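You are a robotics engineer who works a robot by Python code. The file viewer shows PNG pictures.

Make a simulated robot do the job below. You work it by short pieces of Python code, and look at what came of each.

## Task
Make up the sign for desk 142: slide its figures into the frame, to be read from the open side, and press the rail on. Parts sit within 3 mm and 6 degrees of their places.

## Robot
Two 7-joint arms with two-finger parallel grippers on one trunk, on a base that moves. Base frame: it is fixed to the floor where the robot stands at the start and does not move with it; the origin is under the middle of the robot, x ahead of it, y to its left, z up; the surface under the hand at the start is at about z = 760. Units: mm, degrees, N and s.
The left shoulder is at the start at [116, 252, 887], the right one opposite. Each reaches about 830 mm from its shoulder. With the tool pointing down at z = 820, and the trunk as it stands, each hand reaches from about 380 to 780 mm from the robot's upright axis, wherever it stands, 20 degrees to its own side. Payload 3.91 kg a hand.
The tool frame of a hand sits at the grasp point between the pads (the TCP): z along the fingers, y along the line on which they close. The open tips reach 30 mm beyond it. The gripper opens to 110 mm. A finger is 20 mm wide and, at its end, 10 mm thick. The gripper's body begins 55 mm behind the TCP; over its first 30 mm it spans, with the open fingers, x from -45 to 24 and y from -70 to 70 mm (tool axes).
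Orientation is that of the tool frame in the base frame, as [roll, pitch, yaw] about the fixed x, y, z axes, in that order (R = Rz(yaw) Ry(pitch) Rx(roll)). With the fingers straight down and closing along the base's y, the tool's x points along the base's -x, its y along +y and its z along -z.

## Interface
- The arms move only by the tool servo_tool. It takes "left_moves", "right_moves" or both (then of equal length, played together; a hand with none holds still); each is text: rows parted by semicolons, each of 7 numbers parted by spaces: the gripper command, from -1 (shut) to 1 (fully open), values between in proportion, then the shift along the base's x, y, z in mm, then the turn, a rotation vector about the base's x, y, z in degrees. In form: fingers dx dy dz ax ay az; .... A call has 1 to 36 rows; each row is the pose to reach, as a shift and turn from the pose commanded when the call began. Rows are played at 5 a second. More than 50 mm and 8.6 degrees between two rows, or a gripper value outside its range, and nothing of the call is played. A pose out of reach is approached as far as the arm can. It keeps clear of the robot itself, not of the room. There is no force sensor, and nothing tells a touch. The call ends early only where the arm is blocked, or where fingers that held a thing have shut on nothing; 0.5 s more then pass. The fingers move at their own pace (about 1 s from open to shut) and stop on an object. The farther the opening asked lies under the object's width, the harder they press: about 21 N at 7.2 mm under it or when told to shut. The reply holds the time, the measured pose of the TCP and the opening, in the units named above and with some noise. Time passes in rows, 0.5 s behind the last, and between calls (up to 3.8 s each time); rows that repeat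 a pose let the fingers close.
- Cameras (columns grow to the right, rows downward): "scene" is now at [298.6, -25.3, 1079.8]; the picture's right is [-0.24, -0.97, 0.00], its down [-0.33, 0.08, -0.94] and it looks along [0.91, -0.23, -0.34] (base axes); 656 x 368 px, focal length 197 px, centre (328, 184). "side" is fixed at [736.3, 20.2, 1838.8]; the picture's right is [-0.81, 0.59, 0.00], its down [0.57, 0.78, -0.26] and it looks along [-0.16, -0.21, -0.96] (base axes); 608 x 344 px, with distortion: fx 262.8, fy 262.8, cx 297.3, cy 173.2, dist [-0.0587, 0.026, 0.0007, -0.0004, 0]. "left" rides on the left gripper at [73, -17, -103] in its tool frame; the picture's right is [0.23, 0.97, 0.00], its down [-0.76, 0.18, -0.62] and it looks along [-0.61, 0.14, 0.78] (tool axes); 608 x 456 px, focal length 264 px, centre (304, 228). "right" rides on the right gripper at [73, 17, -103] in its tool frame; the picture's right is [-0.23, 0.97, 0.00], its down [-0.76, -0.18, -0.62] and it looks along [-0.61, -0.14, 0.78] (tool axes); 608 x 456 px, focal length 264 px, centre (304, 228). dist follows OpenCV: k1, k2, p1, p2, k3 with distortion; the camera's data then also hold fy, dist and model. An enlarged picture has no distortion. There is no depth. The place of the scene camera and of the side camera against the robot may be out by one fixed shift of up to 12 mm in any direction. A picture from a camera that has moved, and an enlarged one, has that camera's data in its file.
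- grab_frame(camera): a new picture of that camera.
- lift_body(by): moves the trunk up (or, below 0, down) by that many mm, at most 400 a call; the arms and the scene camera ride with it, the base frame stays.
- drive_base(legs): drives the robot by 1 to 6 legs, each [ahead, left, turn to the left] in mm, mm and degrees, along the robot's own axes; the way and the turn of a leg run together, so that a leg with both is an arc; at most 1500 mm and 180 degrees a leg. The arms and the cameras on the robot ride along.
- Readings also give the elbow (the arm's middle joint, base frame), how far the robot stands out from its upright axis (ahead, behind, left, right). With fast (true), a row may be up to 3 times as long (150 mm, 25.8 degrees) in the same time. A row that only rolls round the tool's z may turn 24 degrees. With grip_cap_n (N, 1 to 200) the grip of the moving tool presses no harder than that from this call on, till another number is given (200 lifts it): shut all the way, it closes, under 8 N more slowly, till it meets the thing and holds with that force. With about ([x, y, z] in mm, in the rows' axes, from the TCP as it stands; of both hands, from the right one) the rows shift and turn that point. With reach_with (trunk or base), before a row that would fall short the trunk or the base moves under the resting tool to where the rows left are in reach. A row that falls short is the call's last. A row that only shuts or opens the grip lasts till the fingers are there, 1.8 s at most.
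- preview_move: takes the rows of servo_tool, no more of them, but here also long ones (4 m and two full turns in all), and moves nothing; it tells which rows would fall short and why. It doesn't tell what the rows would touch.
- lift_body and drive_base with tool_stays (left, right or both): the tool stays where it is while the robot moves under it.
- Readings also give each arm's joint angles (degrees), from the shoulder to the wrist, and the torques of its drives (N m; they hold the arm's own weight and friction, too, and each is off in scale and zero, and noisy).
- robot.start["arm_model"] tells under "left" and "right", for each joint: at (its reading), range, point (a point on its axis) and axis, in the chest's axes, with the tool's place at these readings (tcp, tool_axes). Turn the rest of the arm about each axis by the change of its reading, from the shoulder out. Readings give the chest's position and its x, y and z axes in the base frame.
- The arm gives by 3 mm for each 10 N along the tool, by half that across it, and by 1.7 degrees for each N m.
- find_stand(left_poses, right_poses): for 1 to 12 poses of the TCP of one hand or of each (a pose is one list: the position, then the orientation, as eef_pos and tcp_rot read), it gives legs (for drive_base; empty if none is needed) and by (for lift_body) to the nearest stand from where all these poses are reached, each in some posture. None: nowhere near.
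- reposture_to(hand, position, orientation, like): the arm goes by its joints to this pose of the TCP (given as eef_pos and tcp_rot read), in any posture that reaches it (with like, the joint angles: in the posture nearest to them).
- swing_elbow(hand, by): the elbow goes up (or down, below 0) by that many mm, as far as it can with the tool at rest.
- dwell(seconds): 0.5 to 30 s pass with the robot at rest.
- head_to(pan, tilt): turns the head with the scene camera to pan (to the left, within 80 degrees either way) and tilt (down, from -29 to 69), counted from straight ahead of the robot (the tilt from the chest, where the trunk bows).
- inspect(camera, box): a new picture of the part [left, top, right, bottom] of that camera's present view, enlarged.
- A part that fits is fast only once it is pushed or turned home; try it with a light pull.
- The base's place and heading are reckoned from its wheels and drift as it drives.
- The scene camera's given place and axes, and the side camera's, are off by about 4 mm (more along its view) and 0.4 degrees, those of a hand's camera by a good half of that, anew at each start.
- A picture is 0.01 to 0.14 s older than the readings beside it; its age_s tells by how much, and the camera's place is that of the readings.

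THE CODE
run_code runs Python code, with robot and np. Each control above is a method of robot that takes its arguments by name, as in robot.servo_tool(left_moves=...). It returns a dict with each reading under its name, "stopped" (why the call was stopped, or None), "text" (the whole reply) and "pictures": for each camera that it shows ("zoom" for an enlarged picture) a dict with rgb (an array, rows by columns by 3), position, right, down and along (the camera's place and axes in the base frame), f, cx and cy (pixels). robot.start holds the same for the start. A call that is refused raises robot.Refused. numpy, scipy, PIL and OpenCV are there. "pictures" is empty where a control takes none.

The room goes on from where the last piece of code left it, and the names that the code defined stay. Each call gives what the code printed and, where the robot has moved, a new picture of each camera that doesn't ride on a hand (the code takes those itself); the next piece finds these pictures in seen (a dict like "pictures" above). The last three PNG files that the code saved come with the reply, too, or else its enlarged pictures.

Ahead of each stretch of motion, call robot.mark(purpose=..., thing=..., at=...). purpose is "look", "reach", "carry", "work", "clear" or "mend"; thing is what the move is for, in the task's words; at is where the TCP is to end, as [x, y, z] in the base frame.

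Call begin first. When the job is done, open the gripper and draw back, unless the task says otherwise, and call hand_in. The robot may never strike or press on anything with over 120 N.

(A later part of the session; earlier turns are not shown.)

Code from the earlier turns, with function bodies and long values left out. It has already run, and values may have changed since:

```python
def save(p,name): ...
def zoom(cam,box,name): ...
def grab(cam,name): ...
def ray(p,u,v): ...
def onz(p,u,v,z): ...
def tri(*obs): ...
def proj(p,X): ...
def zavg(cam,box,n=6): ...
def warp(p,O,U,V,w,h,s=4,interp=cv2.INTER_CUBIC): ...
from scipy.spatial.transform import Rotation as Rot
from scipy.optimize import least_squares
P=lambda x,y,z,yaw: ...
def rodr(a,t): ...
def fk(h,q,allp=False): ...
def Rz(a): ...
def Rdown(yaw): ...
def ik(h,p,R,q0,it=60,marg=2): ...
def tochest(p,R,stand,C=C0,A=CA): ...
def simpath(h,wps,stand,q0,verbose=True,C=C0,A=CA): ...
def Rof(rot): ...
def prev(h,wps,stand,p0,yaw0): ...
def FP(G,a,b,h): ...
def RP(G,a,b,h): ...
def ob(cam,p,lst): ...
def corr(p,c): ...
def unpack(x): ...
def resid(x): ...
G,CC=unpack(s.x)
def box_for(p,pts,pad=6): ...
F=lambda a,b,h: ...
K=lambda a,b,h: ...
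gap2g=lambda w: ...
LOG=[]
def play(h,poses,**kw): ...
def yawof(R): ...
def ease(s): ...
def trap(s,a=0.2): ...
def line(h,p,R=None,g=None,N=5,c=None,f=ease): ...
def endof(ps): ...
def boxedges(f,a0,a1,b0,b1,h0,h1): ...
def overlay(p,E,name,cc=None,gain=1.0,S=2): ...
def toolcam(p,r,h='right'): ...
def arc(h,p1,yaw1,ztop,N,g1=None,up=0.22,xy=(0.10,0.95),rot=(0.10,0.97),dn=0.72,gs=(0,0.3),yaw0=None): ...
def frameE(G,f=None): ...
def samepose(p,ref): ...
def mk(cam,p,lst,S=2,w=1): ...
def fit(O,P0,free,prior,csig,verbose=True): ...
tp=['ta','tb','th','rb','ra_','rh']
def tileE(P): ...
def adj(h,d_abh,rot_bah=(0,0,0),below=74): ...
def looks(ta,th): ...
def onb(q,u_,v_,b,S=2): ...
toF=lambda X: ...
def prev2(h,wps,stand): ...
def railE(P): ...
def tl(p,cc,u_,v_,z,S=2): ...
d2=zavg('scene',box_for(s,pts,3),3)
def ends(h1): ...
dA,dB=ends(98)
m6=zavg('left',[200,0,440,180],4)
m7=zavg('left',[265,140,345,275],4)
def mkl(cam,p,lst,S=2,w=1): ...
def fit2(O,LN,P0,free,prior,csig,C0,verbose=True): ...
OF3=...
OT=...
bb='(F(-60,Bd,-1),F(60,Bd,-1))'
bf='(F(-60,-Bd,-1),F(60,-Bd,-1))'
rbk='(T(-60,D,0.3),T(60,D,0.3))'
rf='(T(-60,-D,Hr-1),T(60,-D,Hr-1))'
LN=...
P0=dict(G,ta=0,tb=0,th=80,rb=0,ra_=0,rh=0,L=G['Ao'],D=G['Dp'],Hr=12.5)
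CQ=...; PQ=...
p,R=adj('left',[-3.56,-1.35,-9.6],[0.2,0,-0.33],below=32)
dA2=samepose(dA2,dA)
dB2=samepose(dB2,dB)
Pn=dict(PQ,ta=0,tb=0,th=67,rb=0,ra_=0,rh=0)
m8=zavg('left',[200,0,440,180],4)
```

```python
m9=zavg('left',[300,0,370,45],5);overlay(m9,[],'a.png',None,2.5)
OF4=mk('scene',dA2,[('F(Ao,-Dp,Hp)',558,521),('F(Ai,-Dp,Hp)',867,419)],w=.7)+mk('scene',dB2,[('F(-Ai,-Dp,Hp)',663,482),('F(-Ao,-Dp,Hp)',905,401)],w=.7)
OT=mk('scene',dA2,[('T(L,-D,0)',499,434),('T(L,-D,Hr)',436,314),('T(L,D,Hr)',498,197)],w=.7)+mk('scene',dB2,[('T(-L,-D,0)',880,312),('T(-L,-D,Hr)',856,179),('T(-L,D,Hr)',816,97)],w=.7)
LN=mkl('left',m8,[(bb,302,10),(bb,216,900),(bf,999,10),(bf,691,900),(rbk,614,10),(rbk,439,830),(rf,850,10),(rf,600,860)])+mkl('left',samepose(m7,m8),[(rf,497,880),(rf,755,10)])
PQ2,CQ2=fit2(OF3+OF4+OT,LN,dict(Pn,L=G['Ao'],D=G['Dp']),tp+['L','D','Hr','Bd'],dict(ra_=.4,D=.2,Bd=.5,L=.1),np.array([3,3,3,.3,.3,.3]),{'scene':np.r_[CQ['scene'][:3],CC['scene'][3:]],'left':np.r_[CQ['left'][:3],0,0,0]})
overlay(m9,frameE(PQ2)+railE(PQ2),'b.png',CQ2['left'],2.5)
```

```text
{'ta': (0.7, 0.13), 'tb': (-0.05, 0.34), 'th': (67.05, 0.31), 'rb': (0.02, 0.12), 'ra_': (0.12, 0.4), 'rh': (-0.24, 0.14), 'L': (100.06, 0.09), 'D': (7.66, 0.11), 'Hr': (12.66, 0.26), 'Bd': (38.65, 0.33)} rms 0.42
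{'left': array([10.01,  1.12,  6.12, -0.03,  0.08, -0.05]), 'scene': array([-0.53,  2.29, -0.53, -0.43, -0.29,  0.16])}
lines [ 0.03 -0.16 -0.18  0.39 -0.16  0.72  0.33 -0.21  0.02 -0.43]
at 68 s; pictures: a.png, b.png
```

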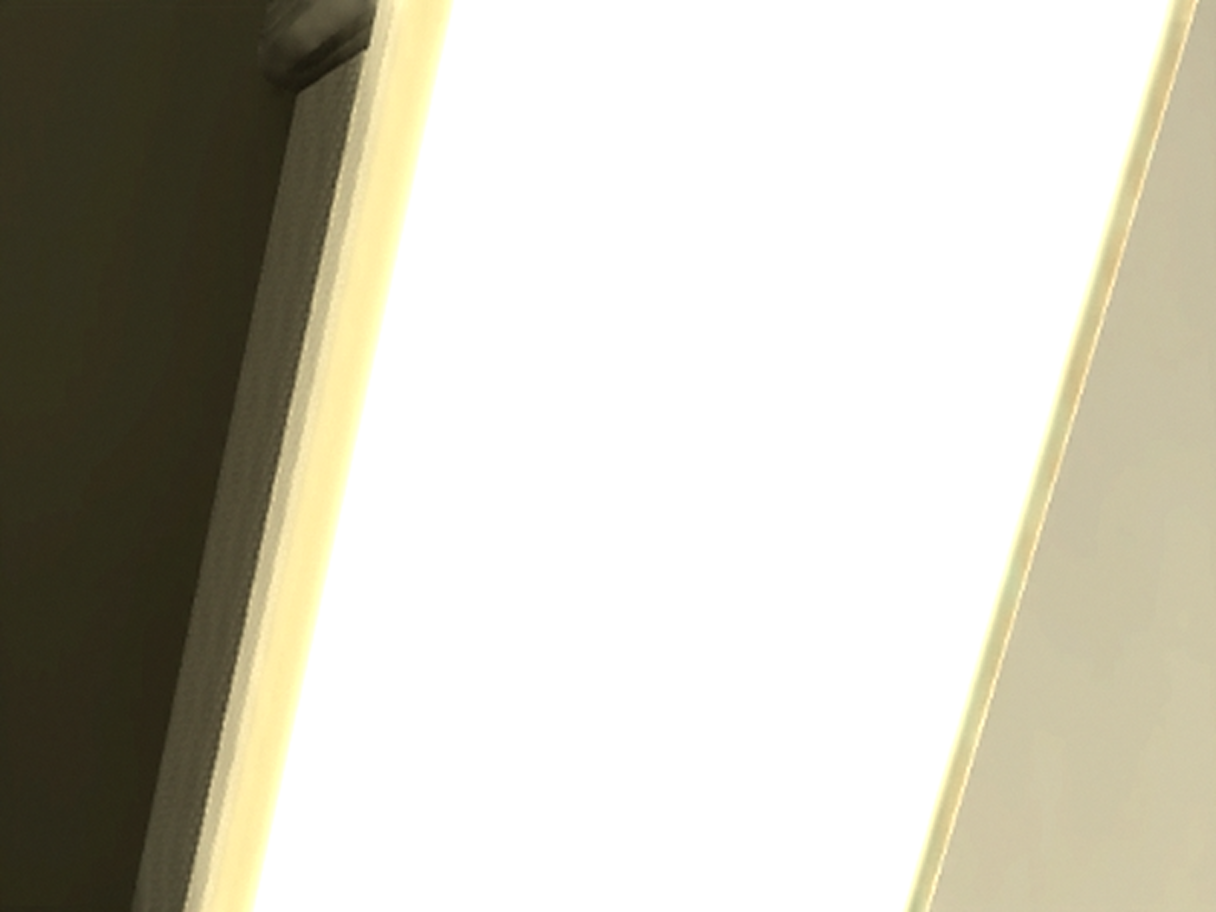

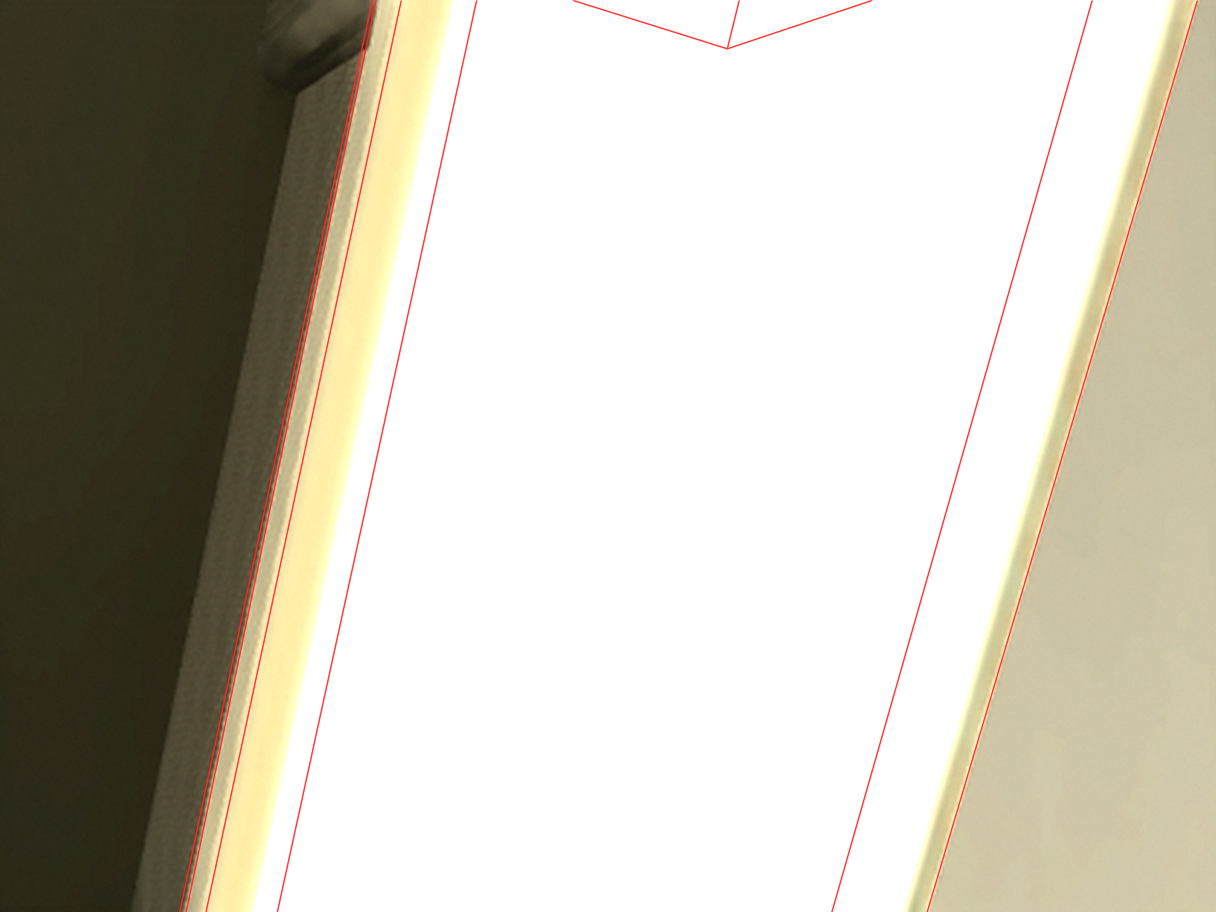

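```python
wb='(F(-60,g+tw,0),F(60,g+tw,0))'
PQ2,CQ2=fit2(OF3+OF4+OT,LN+mkl('left',m9,[(wb,295,100),(wb,133,900),(rbk,357,100),(rbk,187,900)],w=.5),dict(Pn,L=G['Ao'],D=G['Dp']),tp+['L','D','Hr','Bd'],dict(ra_=.4,D=.2,Bd=.5,L=.1),np.array([3,3,3,.3,.3,.3]),{'scene':np.r_[CQ['scene'][:3],CC['scene'][3:]],'left':np.r_[CQ['left'][:3],0,0,0]})
assert abs(PQ2['tb'])<0.6
tq0=np.array(LOG[-1][2]['left_joint torques'])
def force(r,h='left',t0=None):
    q=r[h+'_joint angles'];pp,RR,ps,ax=fk(h,q,True);A=np.array(r['chest axes']).T
    J=A@np.cross(ax,pp-ps).T/1000
    return -np.linalg.lstsq(J.T,np.array(r[h+'_joint torques'])-(tq0 if t0 is None else t0),rcond=None)[0]
p1,R1=adj('left',[-PQ2['ta'],-PQ2['tb'],-1.2],[0,0,-0.7*PQ2['rh']],below=32)
seat=p1+[0,0,1.2-(PQ2['th']-G['Hp'])]
robot.mark(purpose='work',thing='rail',at=[float(v) for v in seat])
ps=[(p1,R1,-1.0)];ps+=line('left',seat-[0,0,1.5],N=5,c=endof(ps))
r=play('left',ps);print('force',force(r))
def showends():
    A,B=ends(80);A=samepose(A,dA);B=samepose(B,dB)
    Pn=dict(PQ2,ta=0,tb=0,th=G['Hp'],rb=0,ra_=0,rh=0)
    overlay(A,[],'a.png',CQ2['scene'],1.2);overlay(B,[],'b.png',CQ2['scene'],1.2)
    return A,B
dA3,dB3=showends()
```

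```text
{'ta': (0.7, 0.13), 'tb': (-0.16, 0.31), 'th': (67.09, 0.3), 'rb': (0.0, 0.12), 'ra_': (0.13, 0.4), 'rh': (-0.28, 0.13), 'L': (100.05, 0.09), 'D': (7.62, 0.1), 'Hr': (12.67, 0.26), 'Bd': (38.65, 0.31)} rms 0.42
{'left': array([10.17,  1.17,  6.09, -0.02,  0.05, -0.04]), 'scene': array([-0.51,  2.28, -0.53, -0.43, -0.29,  0.16])}
lines [-0.28 -0.22 -0.55  0.29  0.48  1.1   0.47 -0.2  -0.05 -0.39  0.16  0.32 -0.33 -0.21]
t 70.0 stopped None pos [734.4, -310.3, 867.9] err [-0.07  0.99  2.59] [-0.09  0.04  0.01] gap 15.7 
 q [149.0, 18.0, -88.5, 65.9, -77.8, 102.8, -24.6] tq [12.7, 0.55, 5.53, -0.48, 0.47, -0.08, 0.15] chest [235.4, -67.6, 900.1]
NOTE ["left joints allow a turn about the tool's z of: [140.0, -200.0]"]
force [2.35 1.   3.75]
at 70 s; pictures: scene, side, a.png, b.png
```

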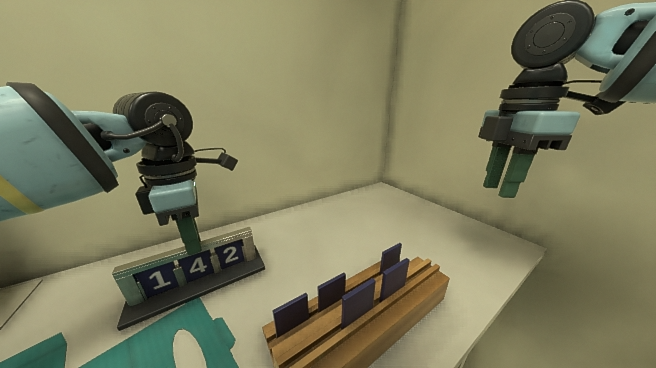

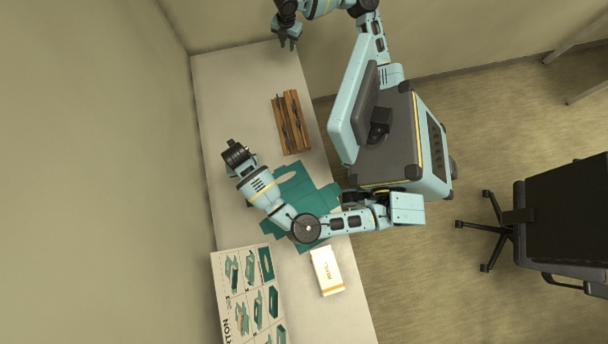

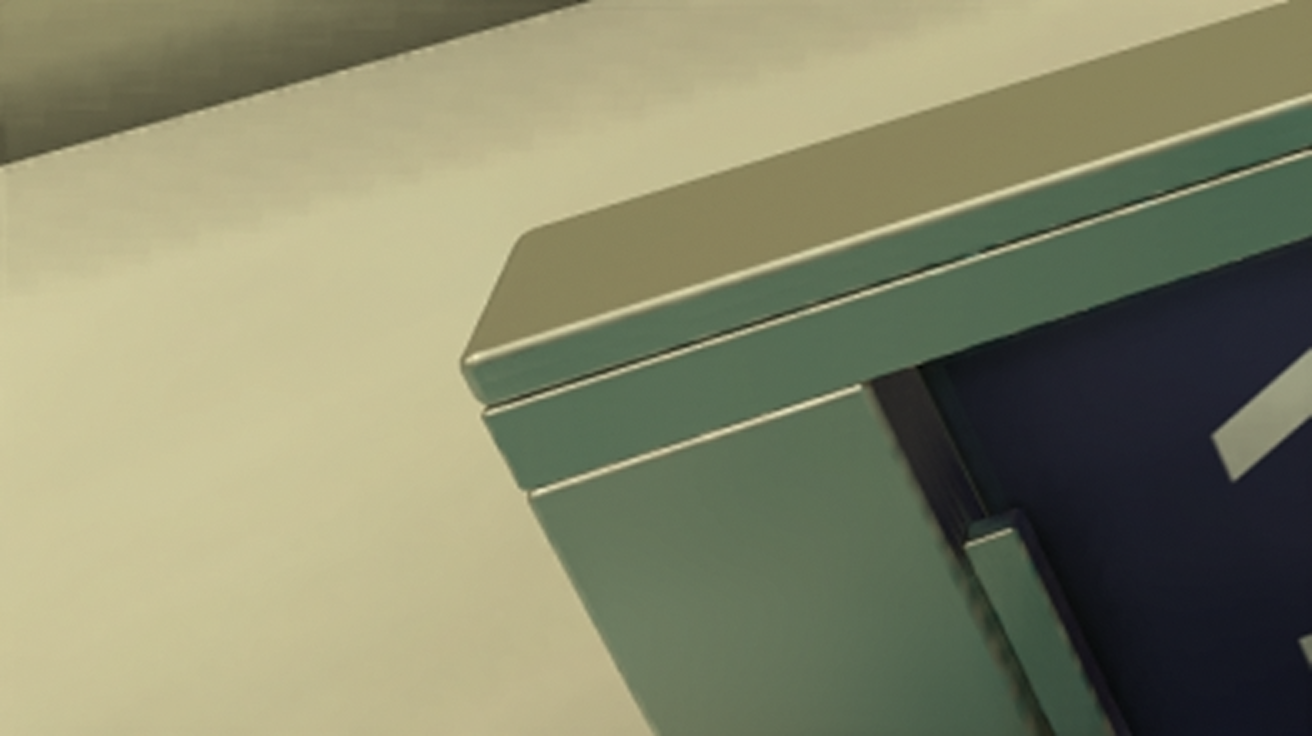

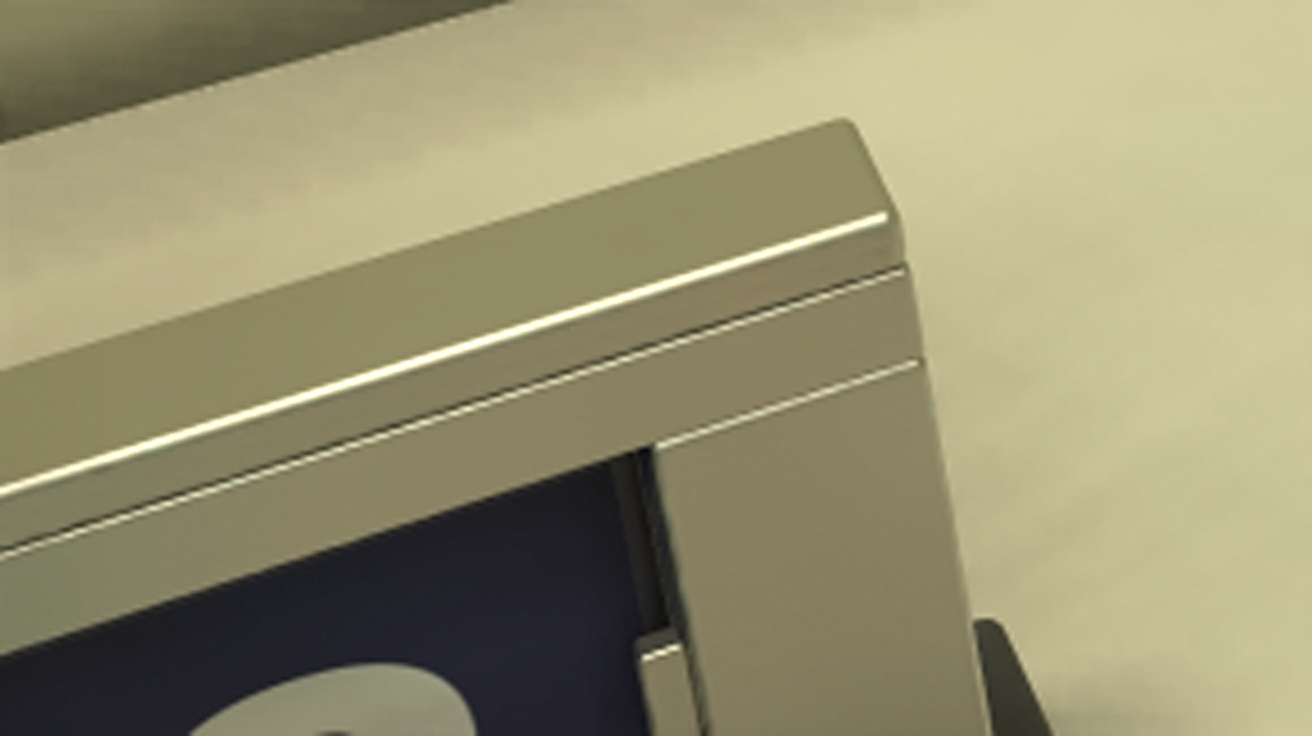

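```python
ps=line('left',seat-[0,0,9.5],N=5)
r=play('left',ps);print('force',force(r))
dA4,dB4=showends()
s=robot.grab_frame(camera='scene')['pictures']['scene']
pts=[F(112,0,90),F(-112,0,90),F(112,-42,-12),F(-112,-42,-12)]
bx=box_for(s,pts,3)
d3=zavg('scene',bx,3);overlay(d3,[],'c.png',None,1.2)
```

```text
t 71.1 stopped None pos [734.2, -310.2, 867.8] err [-0.27  1.09 10.49] [-0.38 -0.39  0.01] gap 15.7 
 q [149.0, 18.2, -88.4, 66.3, -78.1, 102.5, -24.5] tq [8.49, -0.48, 2.55, 0.63, 0.74, 0.04, 0.14] chest [234.0, -68.3, 900.3]
NOTE ["left joints allow a turn about the tool's z of: [140.0, -200.0]"]
force [ 4.24  0.18 12.38]
at 71 s; pictures: scene, side, a.png, b.png, c.png
```

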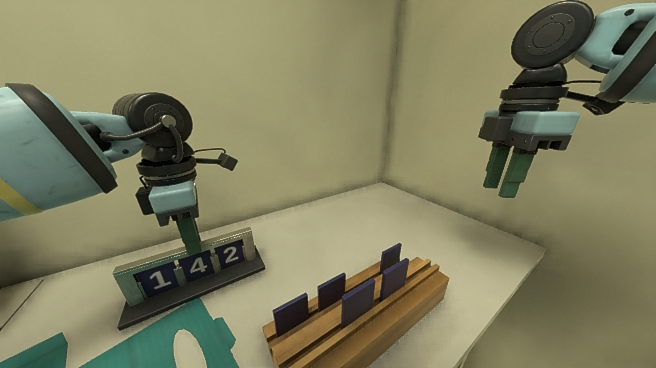

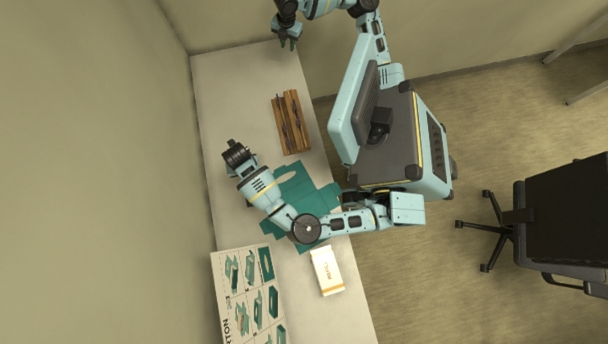

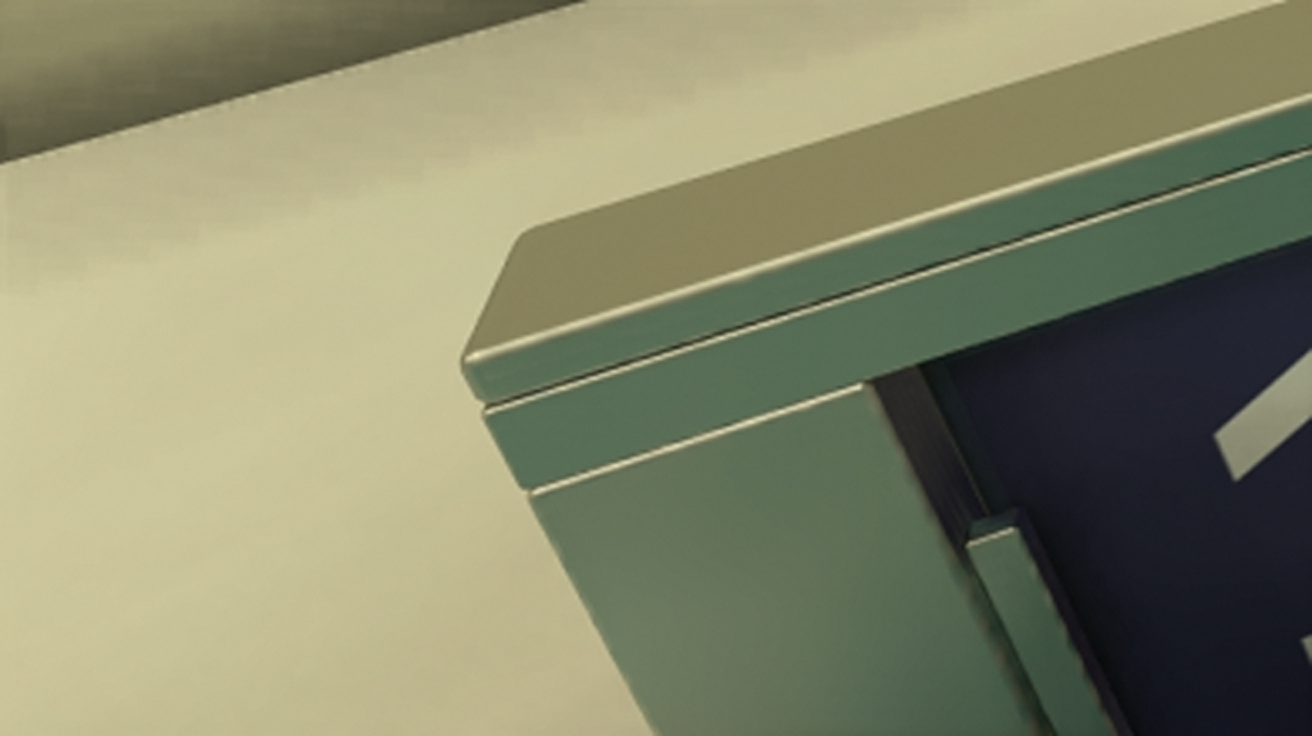

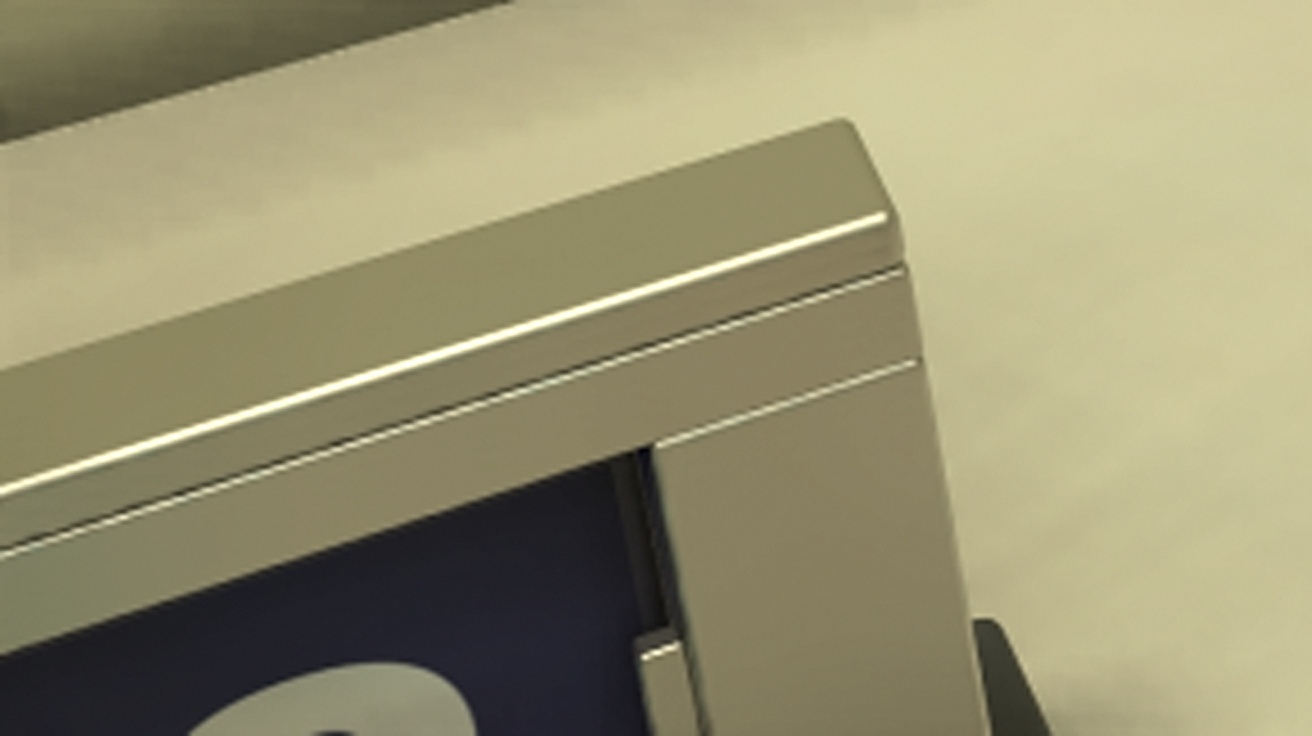

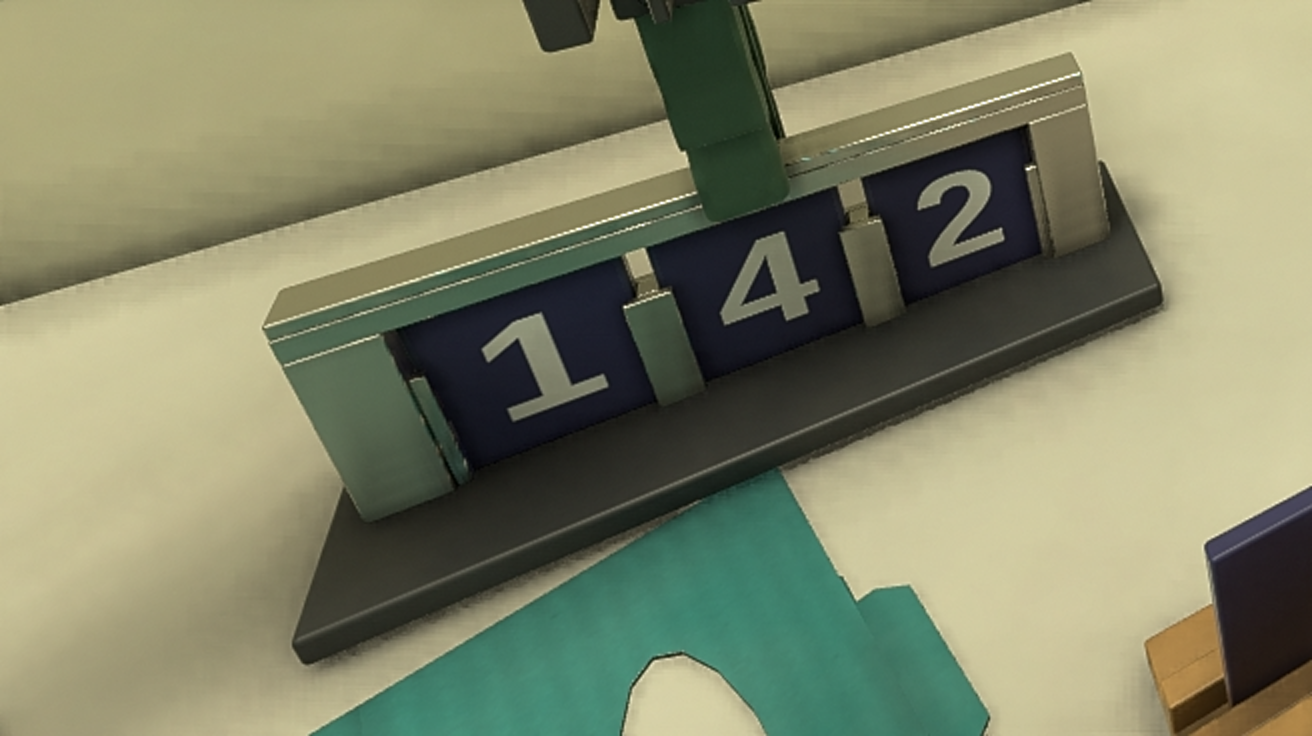

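```python
r=play('left',line('left',seat-[0,0,18],N=4));print('force',force(r))
if r['stopped'] is None:
    r=play('left',line('left',seat+[0,0,4.5],N=6));print('force',force(r))
dA5,dB5=showends()
d4=zavg('scene',bx,3);overlay(d4,[],'c.png',None,1.2)
```

```text
t 72.4 stopped None pos [735.1, -311.4, 859.3] err [ 0.63 -0.11 10.49] [-0.67 -0.05 -0.19] gap 16.0 
 q [148.2, 18.6, -88.5, 67.0, -78.3, 101.8, -24.3] tq [7.08, 0.13, 1.4, 0.52, 0.36, 0.17, 0.14] chest [233.8, -68.5, 900.2]
NOTE ["left joints allow a turn about the tool's z of: [140.0, -200.0]"]
force [ 2.98 -0.49 15.12]
t 73.9 stopped None pos [734.8, -311.8, 872.5] err [ 0.33 -0.51  1.19] [-0.09  0.04 -0.09] gap 15.7 
 q [149.3, 17.7, -88.1, 65.4, -77.7, 103.4, -24.7] tq [15.0, 1.7, 6.18, -1.05, 0.03, 0.12, 0.0] chest [236.8, -67.8, 899.9]
NOTE ["left joints allow a turn about the tool's z of: [140.0, -200.0]"]
force [ 0.71 -0.18 -0.37]
at 74 s; pictures: scene, side, a.png, b.png, c.png
```

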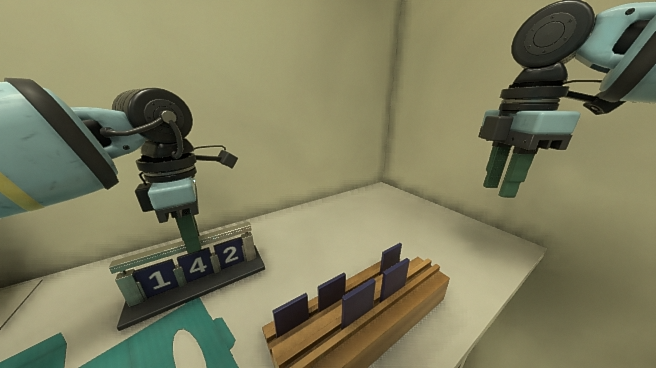

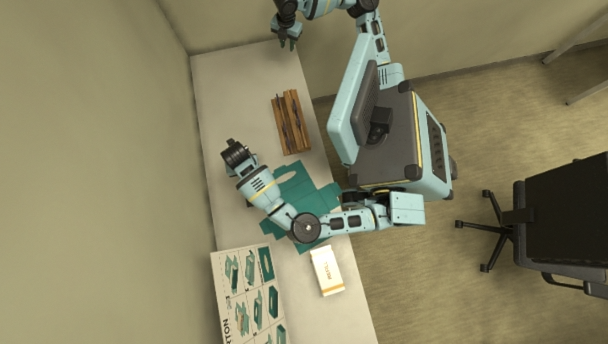

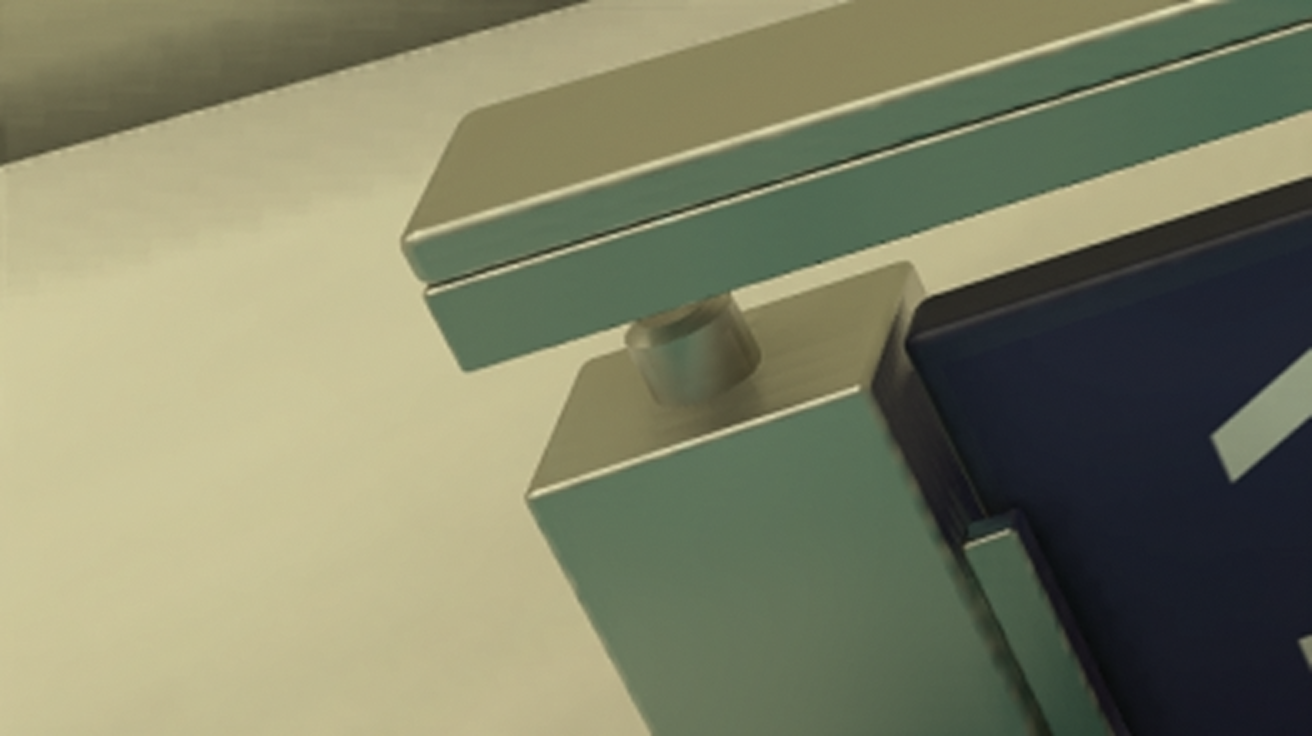

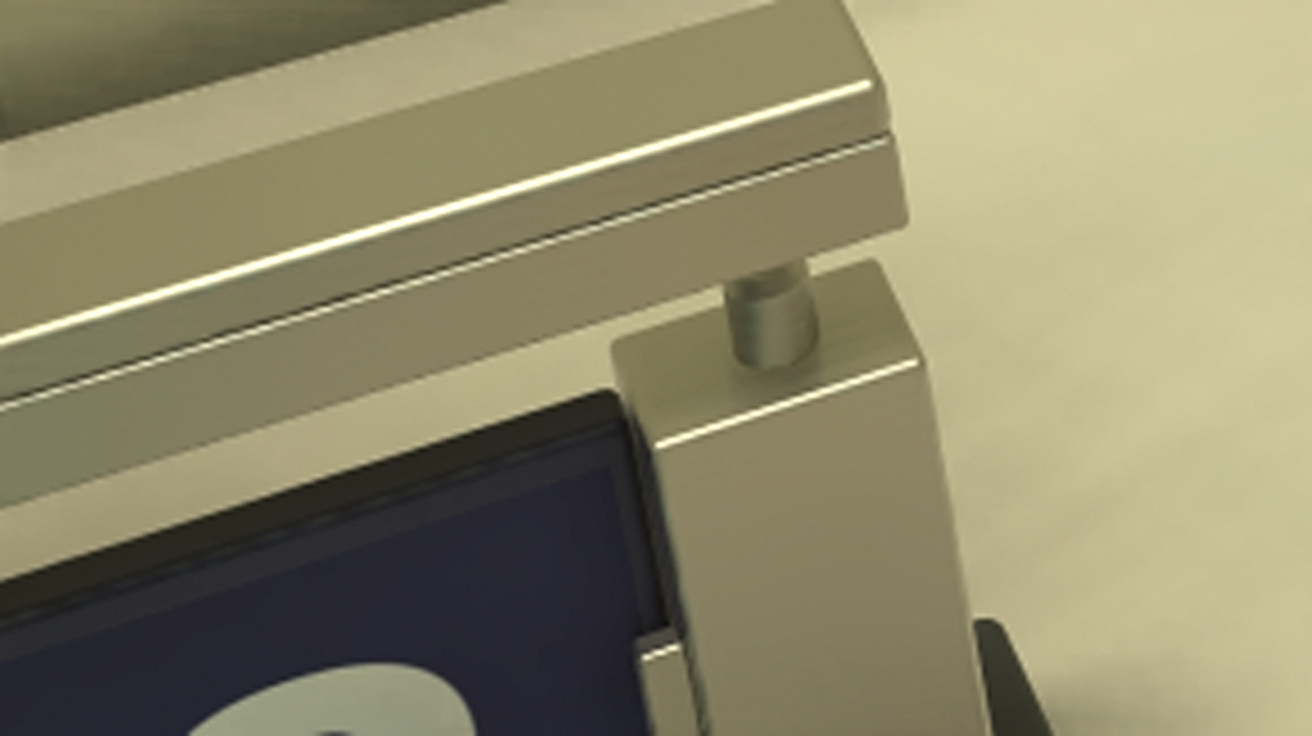

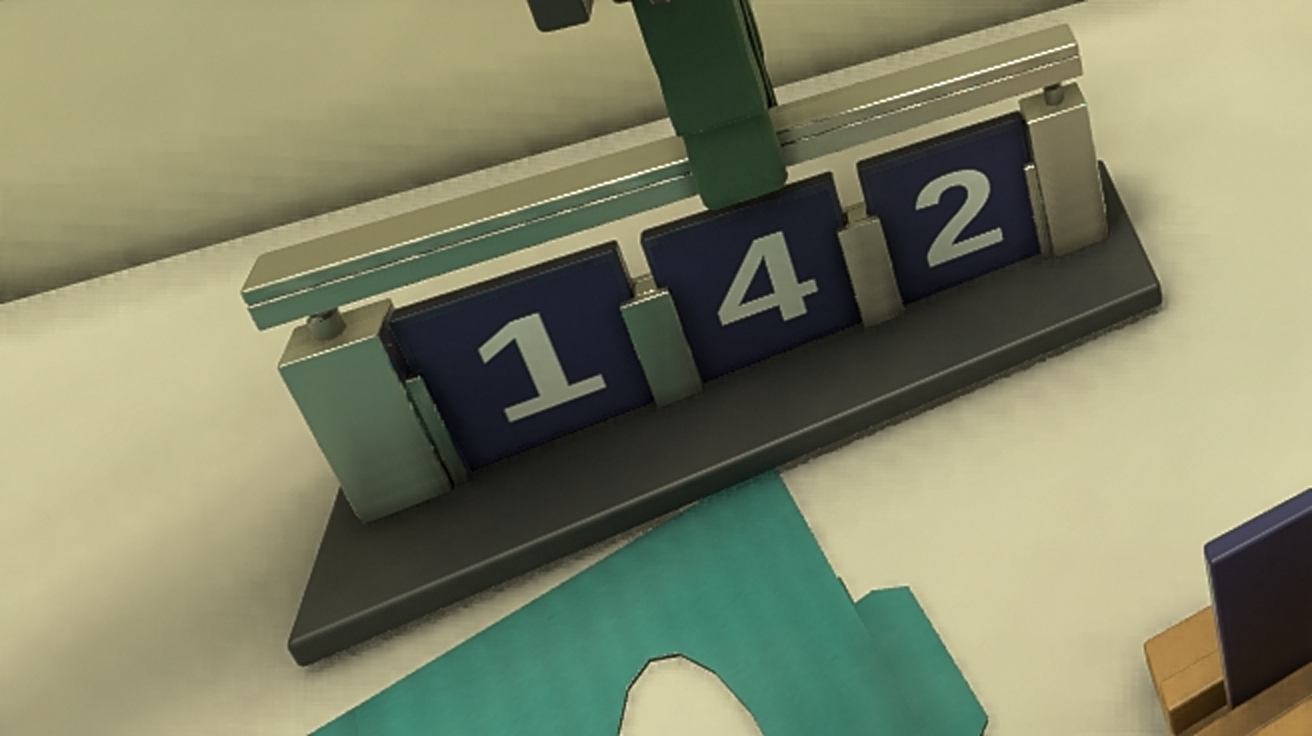

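```python
m10=zavg('left',[200,0,440,180],4);overlay(m10,[],'c.png',None,1.2)
dA6,dB6=ends(92);dA6=samepose(dA6,dA);dB6=samepose(dB6,dB)
overlay(dB6,[],'b.png',None,1.2)
```

```text
at 74 s; pictures: c.png, b.png
```

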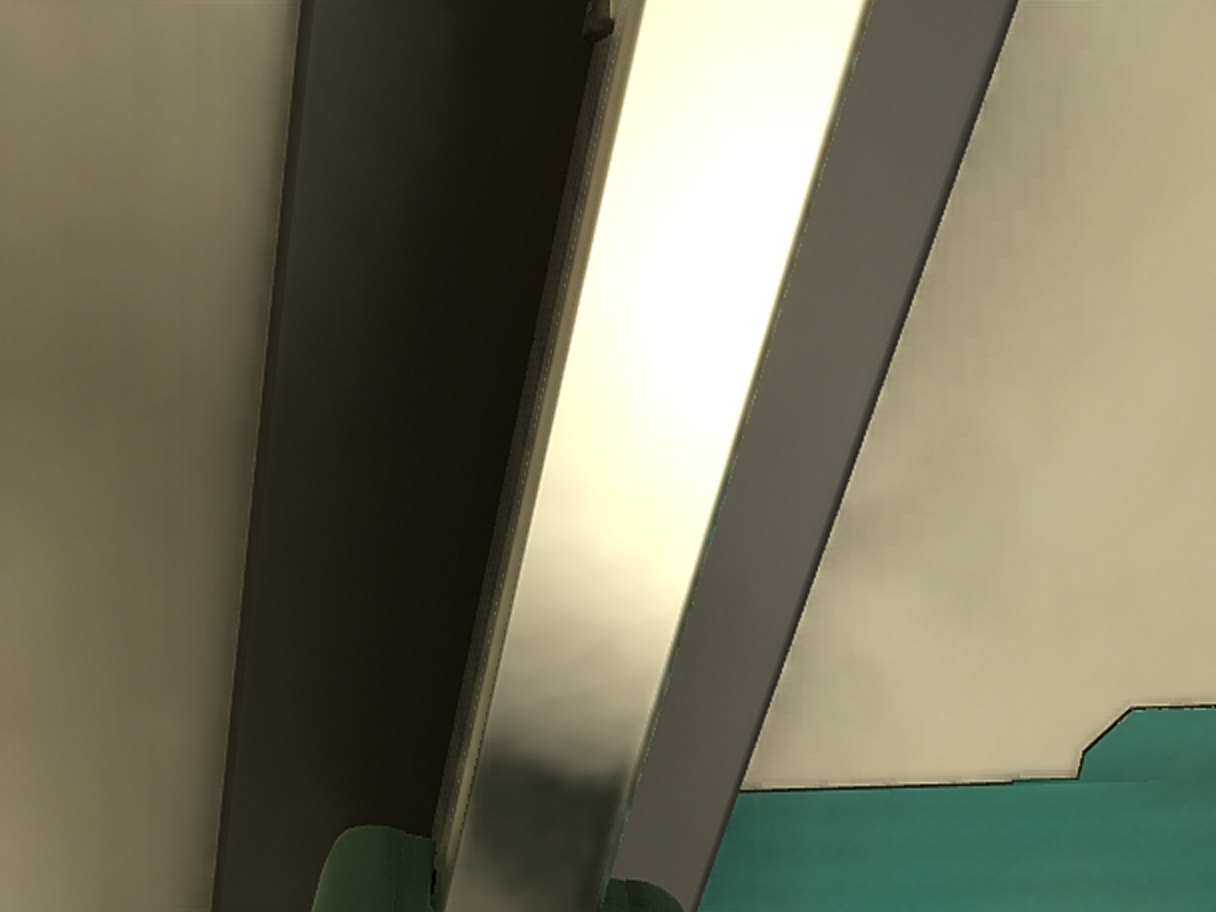

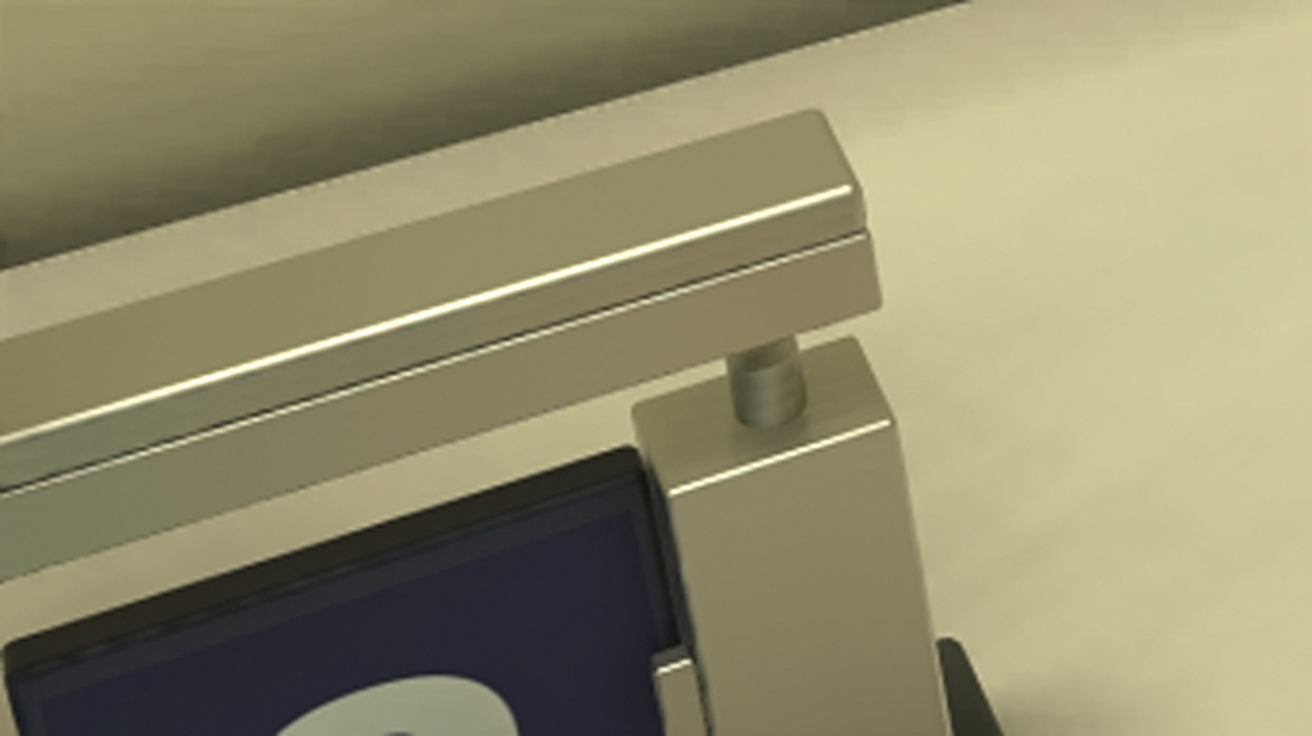

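```python
OF5=mk('scene',dA5,[('F(Ao,-Dp,Hp)',524,498),('F(Ai,-Dp,Hp)',865,385),('F(Ai,Dp,Hp)',909,258),('F(Ao,Dp,Hp)',581,361)],w=.7)+mk('scene',dB6,[('F(-Ai,-Dp,Hp)',667,495),('F(-Ao,-Dp,Hp)',896,419),('F(-Ao,Dp,Hp)',856,334),('F(-Ai,Dp,Hp)',630,405)],w=.7)
OT=mk('scene',dA5,[('T(L,-D,0)',465,374),('T(L,-D,Hr)',397,240),('T(L,D,Hr)',466,113)],w=.7)+mk('scene',dB6,[('T(-L,-D,0)',883,306),('T(-L,-D,Hr)',861,182),('T(-L,D,Hr)',822,106)],w=.7)
LN=mkl('left',m10,[(bb,299,10),(bb,213,900),(bf,1013,10),(bf,701,900),(rbk,617,10),(rbk,438,830),(rf,869,10),(rf,616,860)])
PQ3,CQ3=fit2(OF3+OF5+OT,LN,dict(PQ2,th=70),tp,dict(ra_=.4),np.array([3,3,3,.3,.3,.3]),{'scene':np.r_[CQ['scene'][:3],CC['scene'][3:]],'left':np.r_[CQ2['left'][:3],0,0,0]})
```

```text
{'ta': (-0.51, 0.15), 'tb': (-0.38, 0.31), 'th': (69.44, 0.24), 'rb': (-0.05, 0.16), 'ra_': (0.16, 0.36), 'rh': (-0.16, 0.23)} rms 0.48
{'left': array([ 9.59,  0.61,  6.6 ,  0.  ,  0.12, -0.25]), 'scene': array([-0.6 ,  2.22, -0.21, -0.45, -0.3 ,  0.14])}
lines [-0.56 -0.05  0.06  0.42  0.31  3.09 -0.21 -1.43]
at 74 s; pictures: none, as the robot has not moved
```

```python
p1,R1=adj('left',[0.5,0.35,-2.5],[0,0,0.1],below=24)
seat2=p1+[0,0,2.5-(PQ3['th']-G['Hp'])];print(seat2)
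robot.mark(purpose='work',thing='rail',at=[float(v) for v in seat2])
ps=[(p1,R1,-1.0)];ps+=line('left',seat2-[0,0,10],N=8,c=endof(ps),f=lambda s:trap(s,0.2))
r=play('left',ps);print('force',force(r))
dA7,dB7=showends()
```

```text
[ 734.98 -310.96  859.38]
t 75.8 stopped None pos [735.0, -311.5, 861.1] err [ 0.02 -0.54 11.72] [-0.45 -0.03 -0.19] gap 15.7 
 q [148.1, 18.6, -88.2, 67.0, -78.6, 102.0, -24.2] tq [7.51, 1.77, 2.1, -0.13, -0.11, 0.33, 0.18] chest [235.6, -69.6, 900.9]
NOTE ["left joints allow a turn about the tool's z of: [140.0, -200.0]"]
force [ 0.65 -1.67 13.63]
at 76 s; pictures: scene, side, a.png, b.png
```

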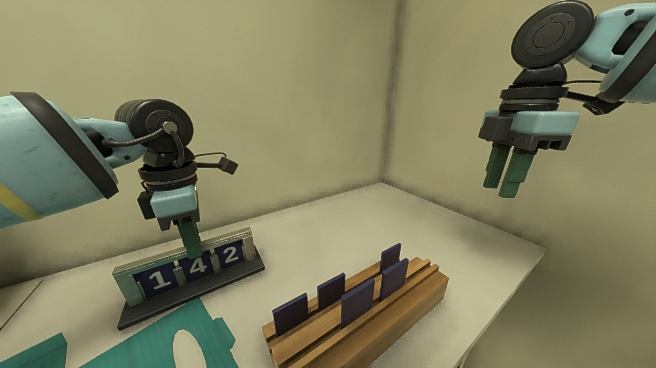

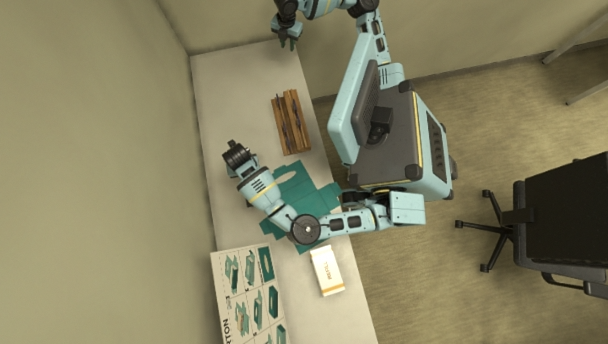

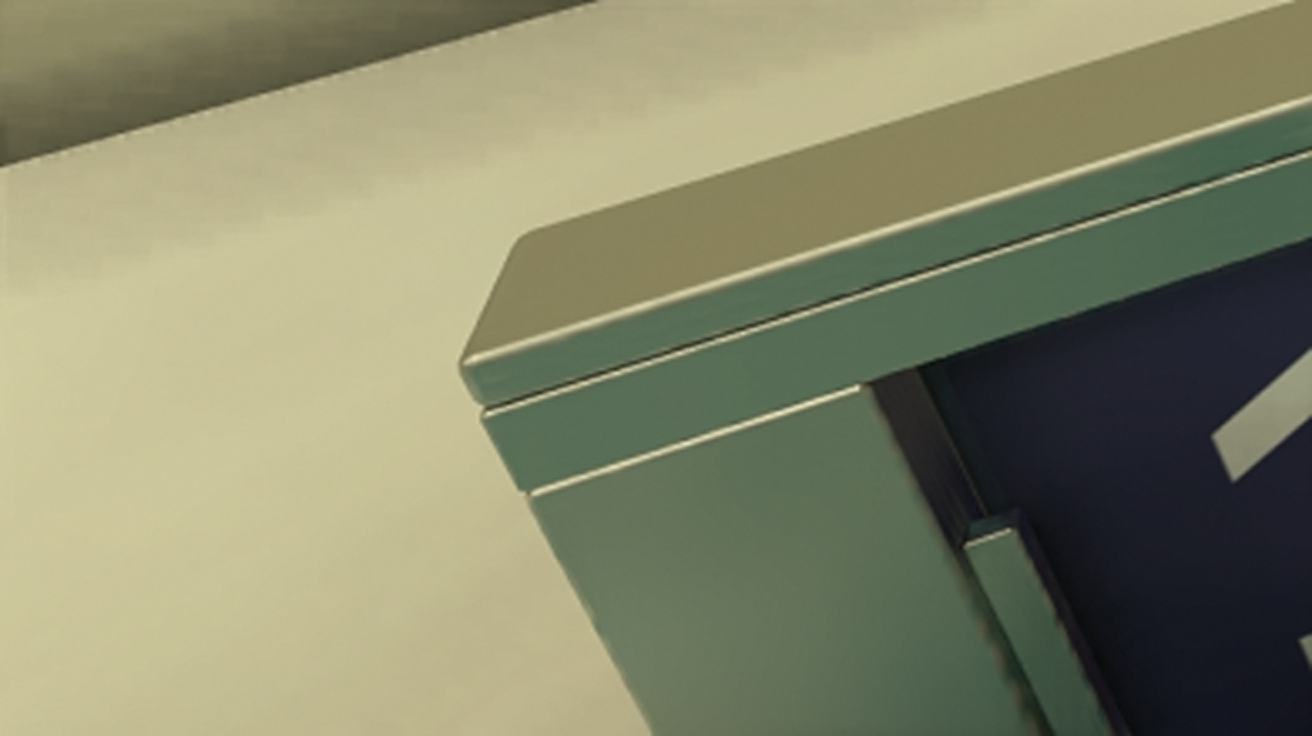

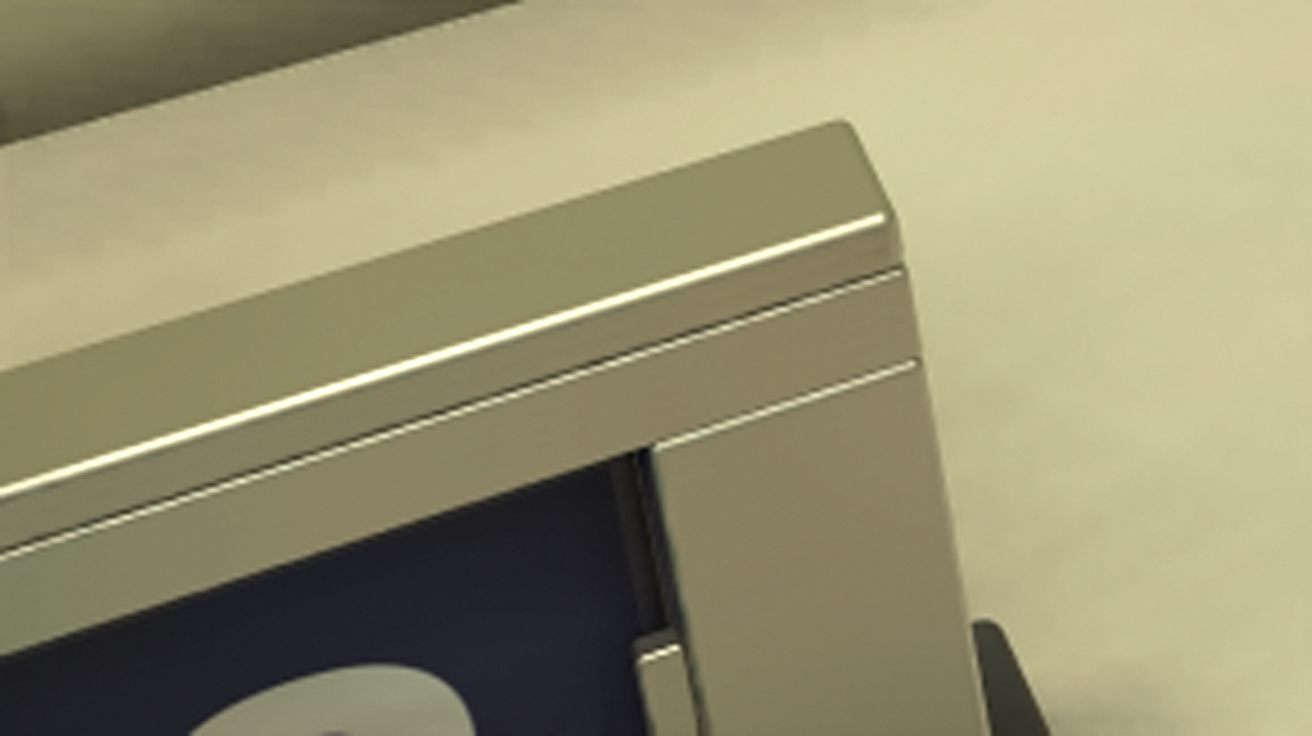

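```python
r=play('left',line('left',seat2+[0,0,2.5],N=5));print('force',force(r))
dA8,dB8=showends()
d5=zavg('scene',bx,3);overlay(d5,[],'c.png',None,1.2)
```

```text
t 77.0 stopped None pos [735.1, -311.6, 861.1] err [ 0.12 -0.64 -0.78] [-0.09  0.04 -0.29] gap 15.7 
 q [148.1, 18.5, -88.1, 66.9, -78.4, 102.3, -24.2] tq [16.7, 1.23, 7.23, -1.9, -0.21, 0.1, 0.0] chest [236.0, -68.2, 900.4]
NOTE ["left joints allow a turn about the tool's z of: [140.0, -200.0]"]
force [-0.39  2.21 -3.55]
at 77 s; pictures: scene, side, a.png, b.png, c.png
```

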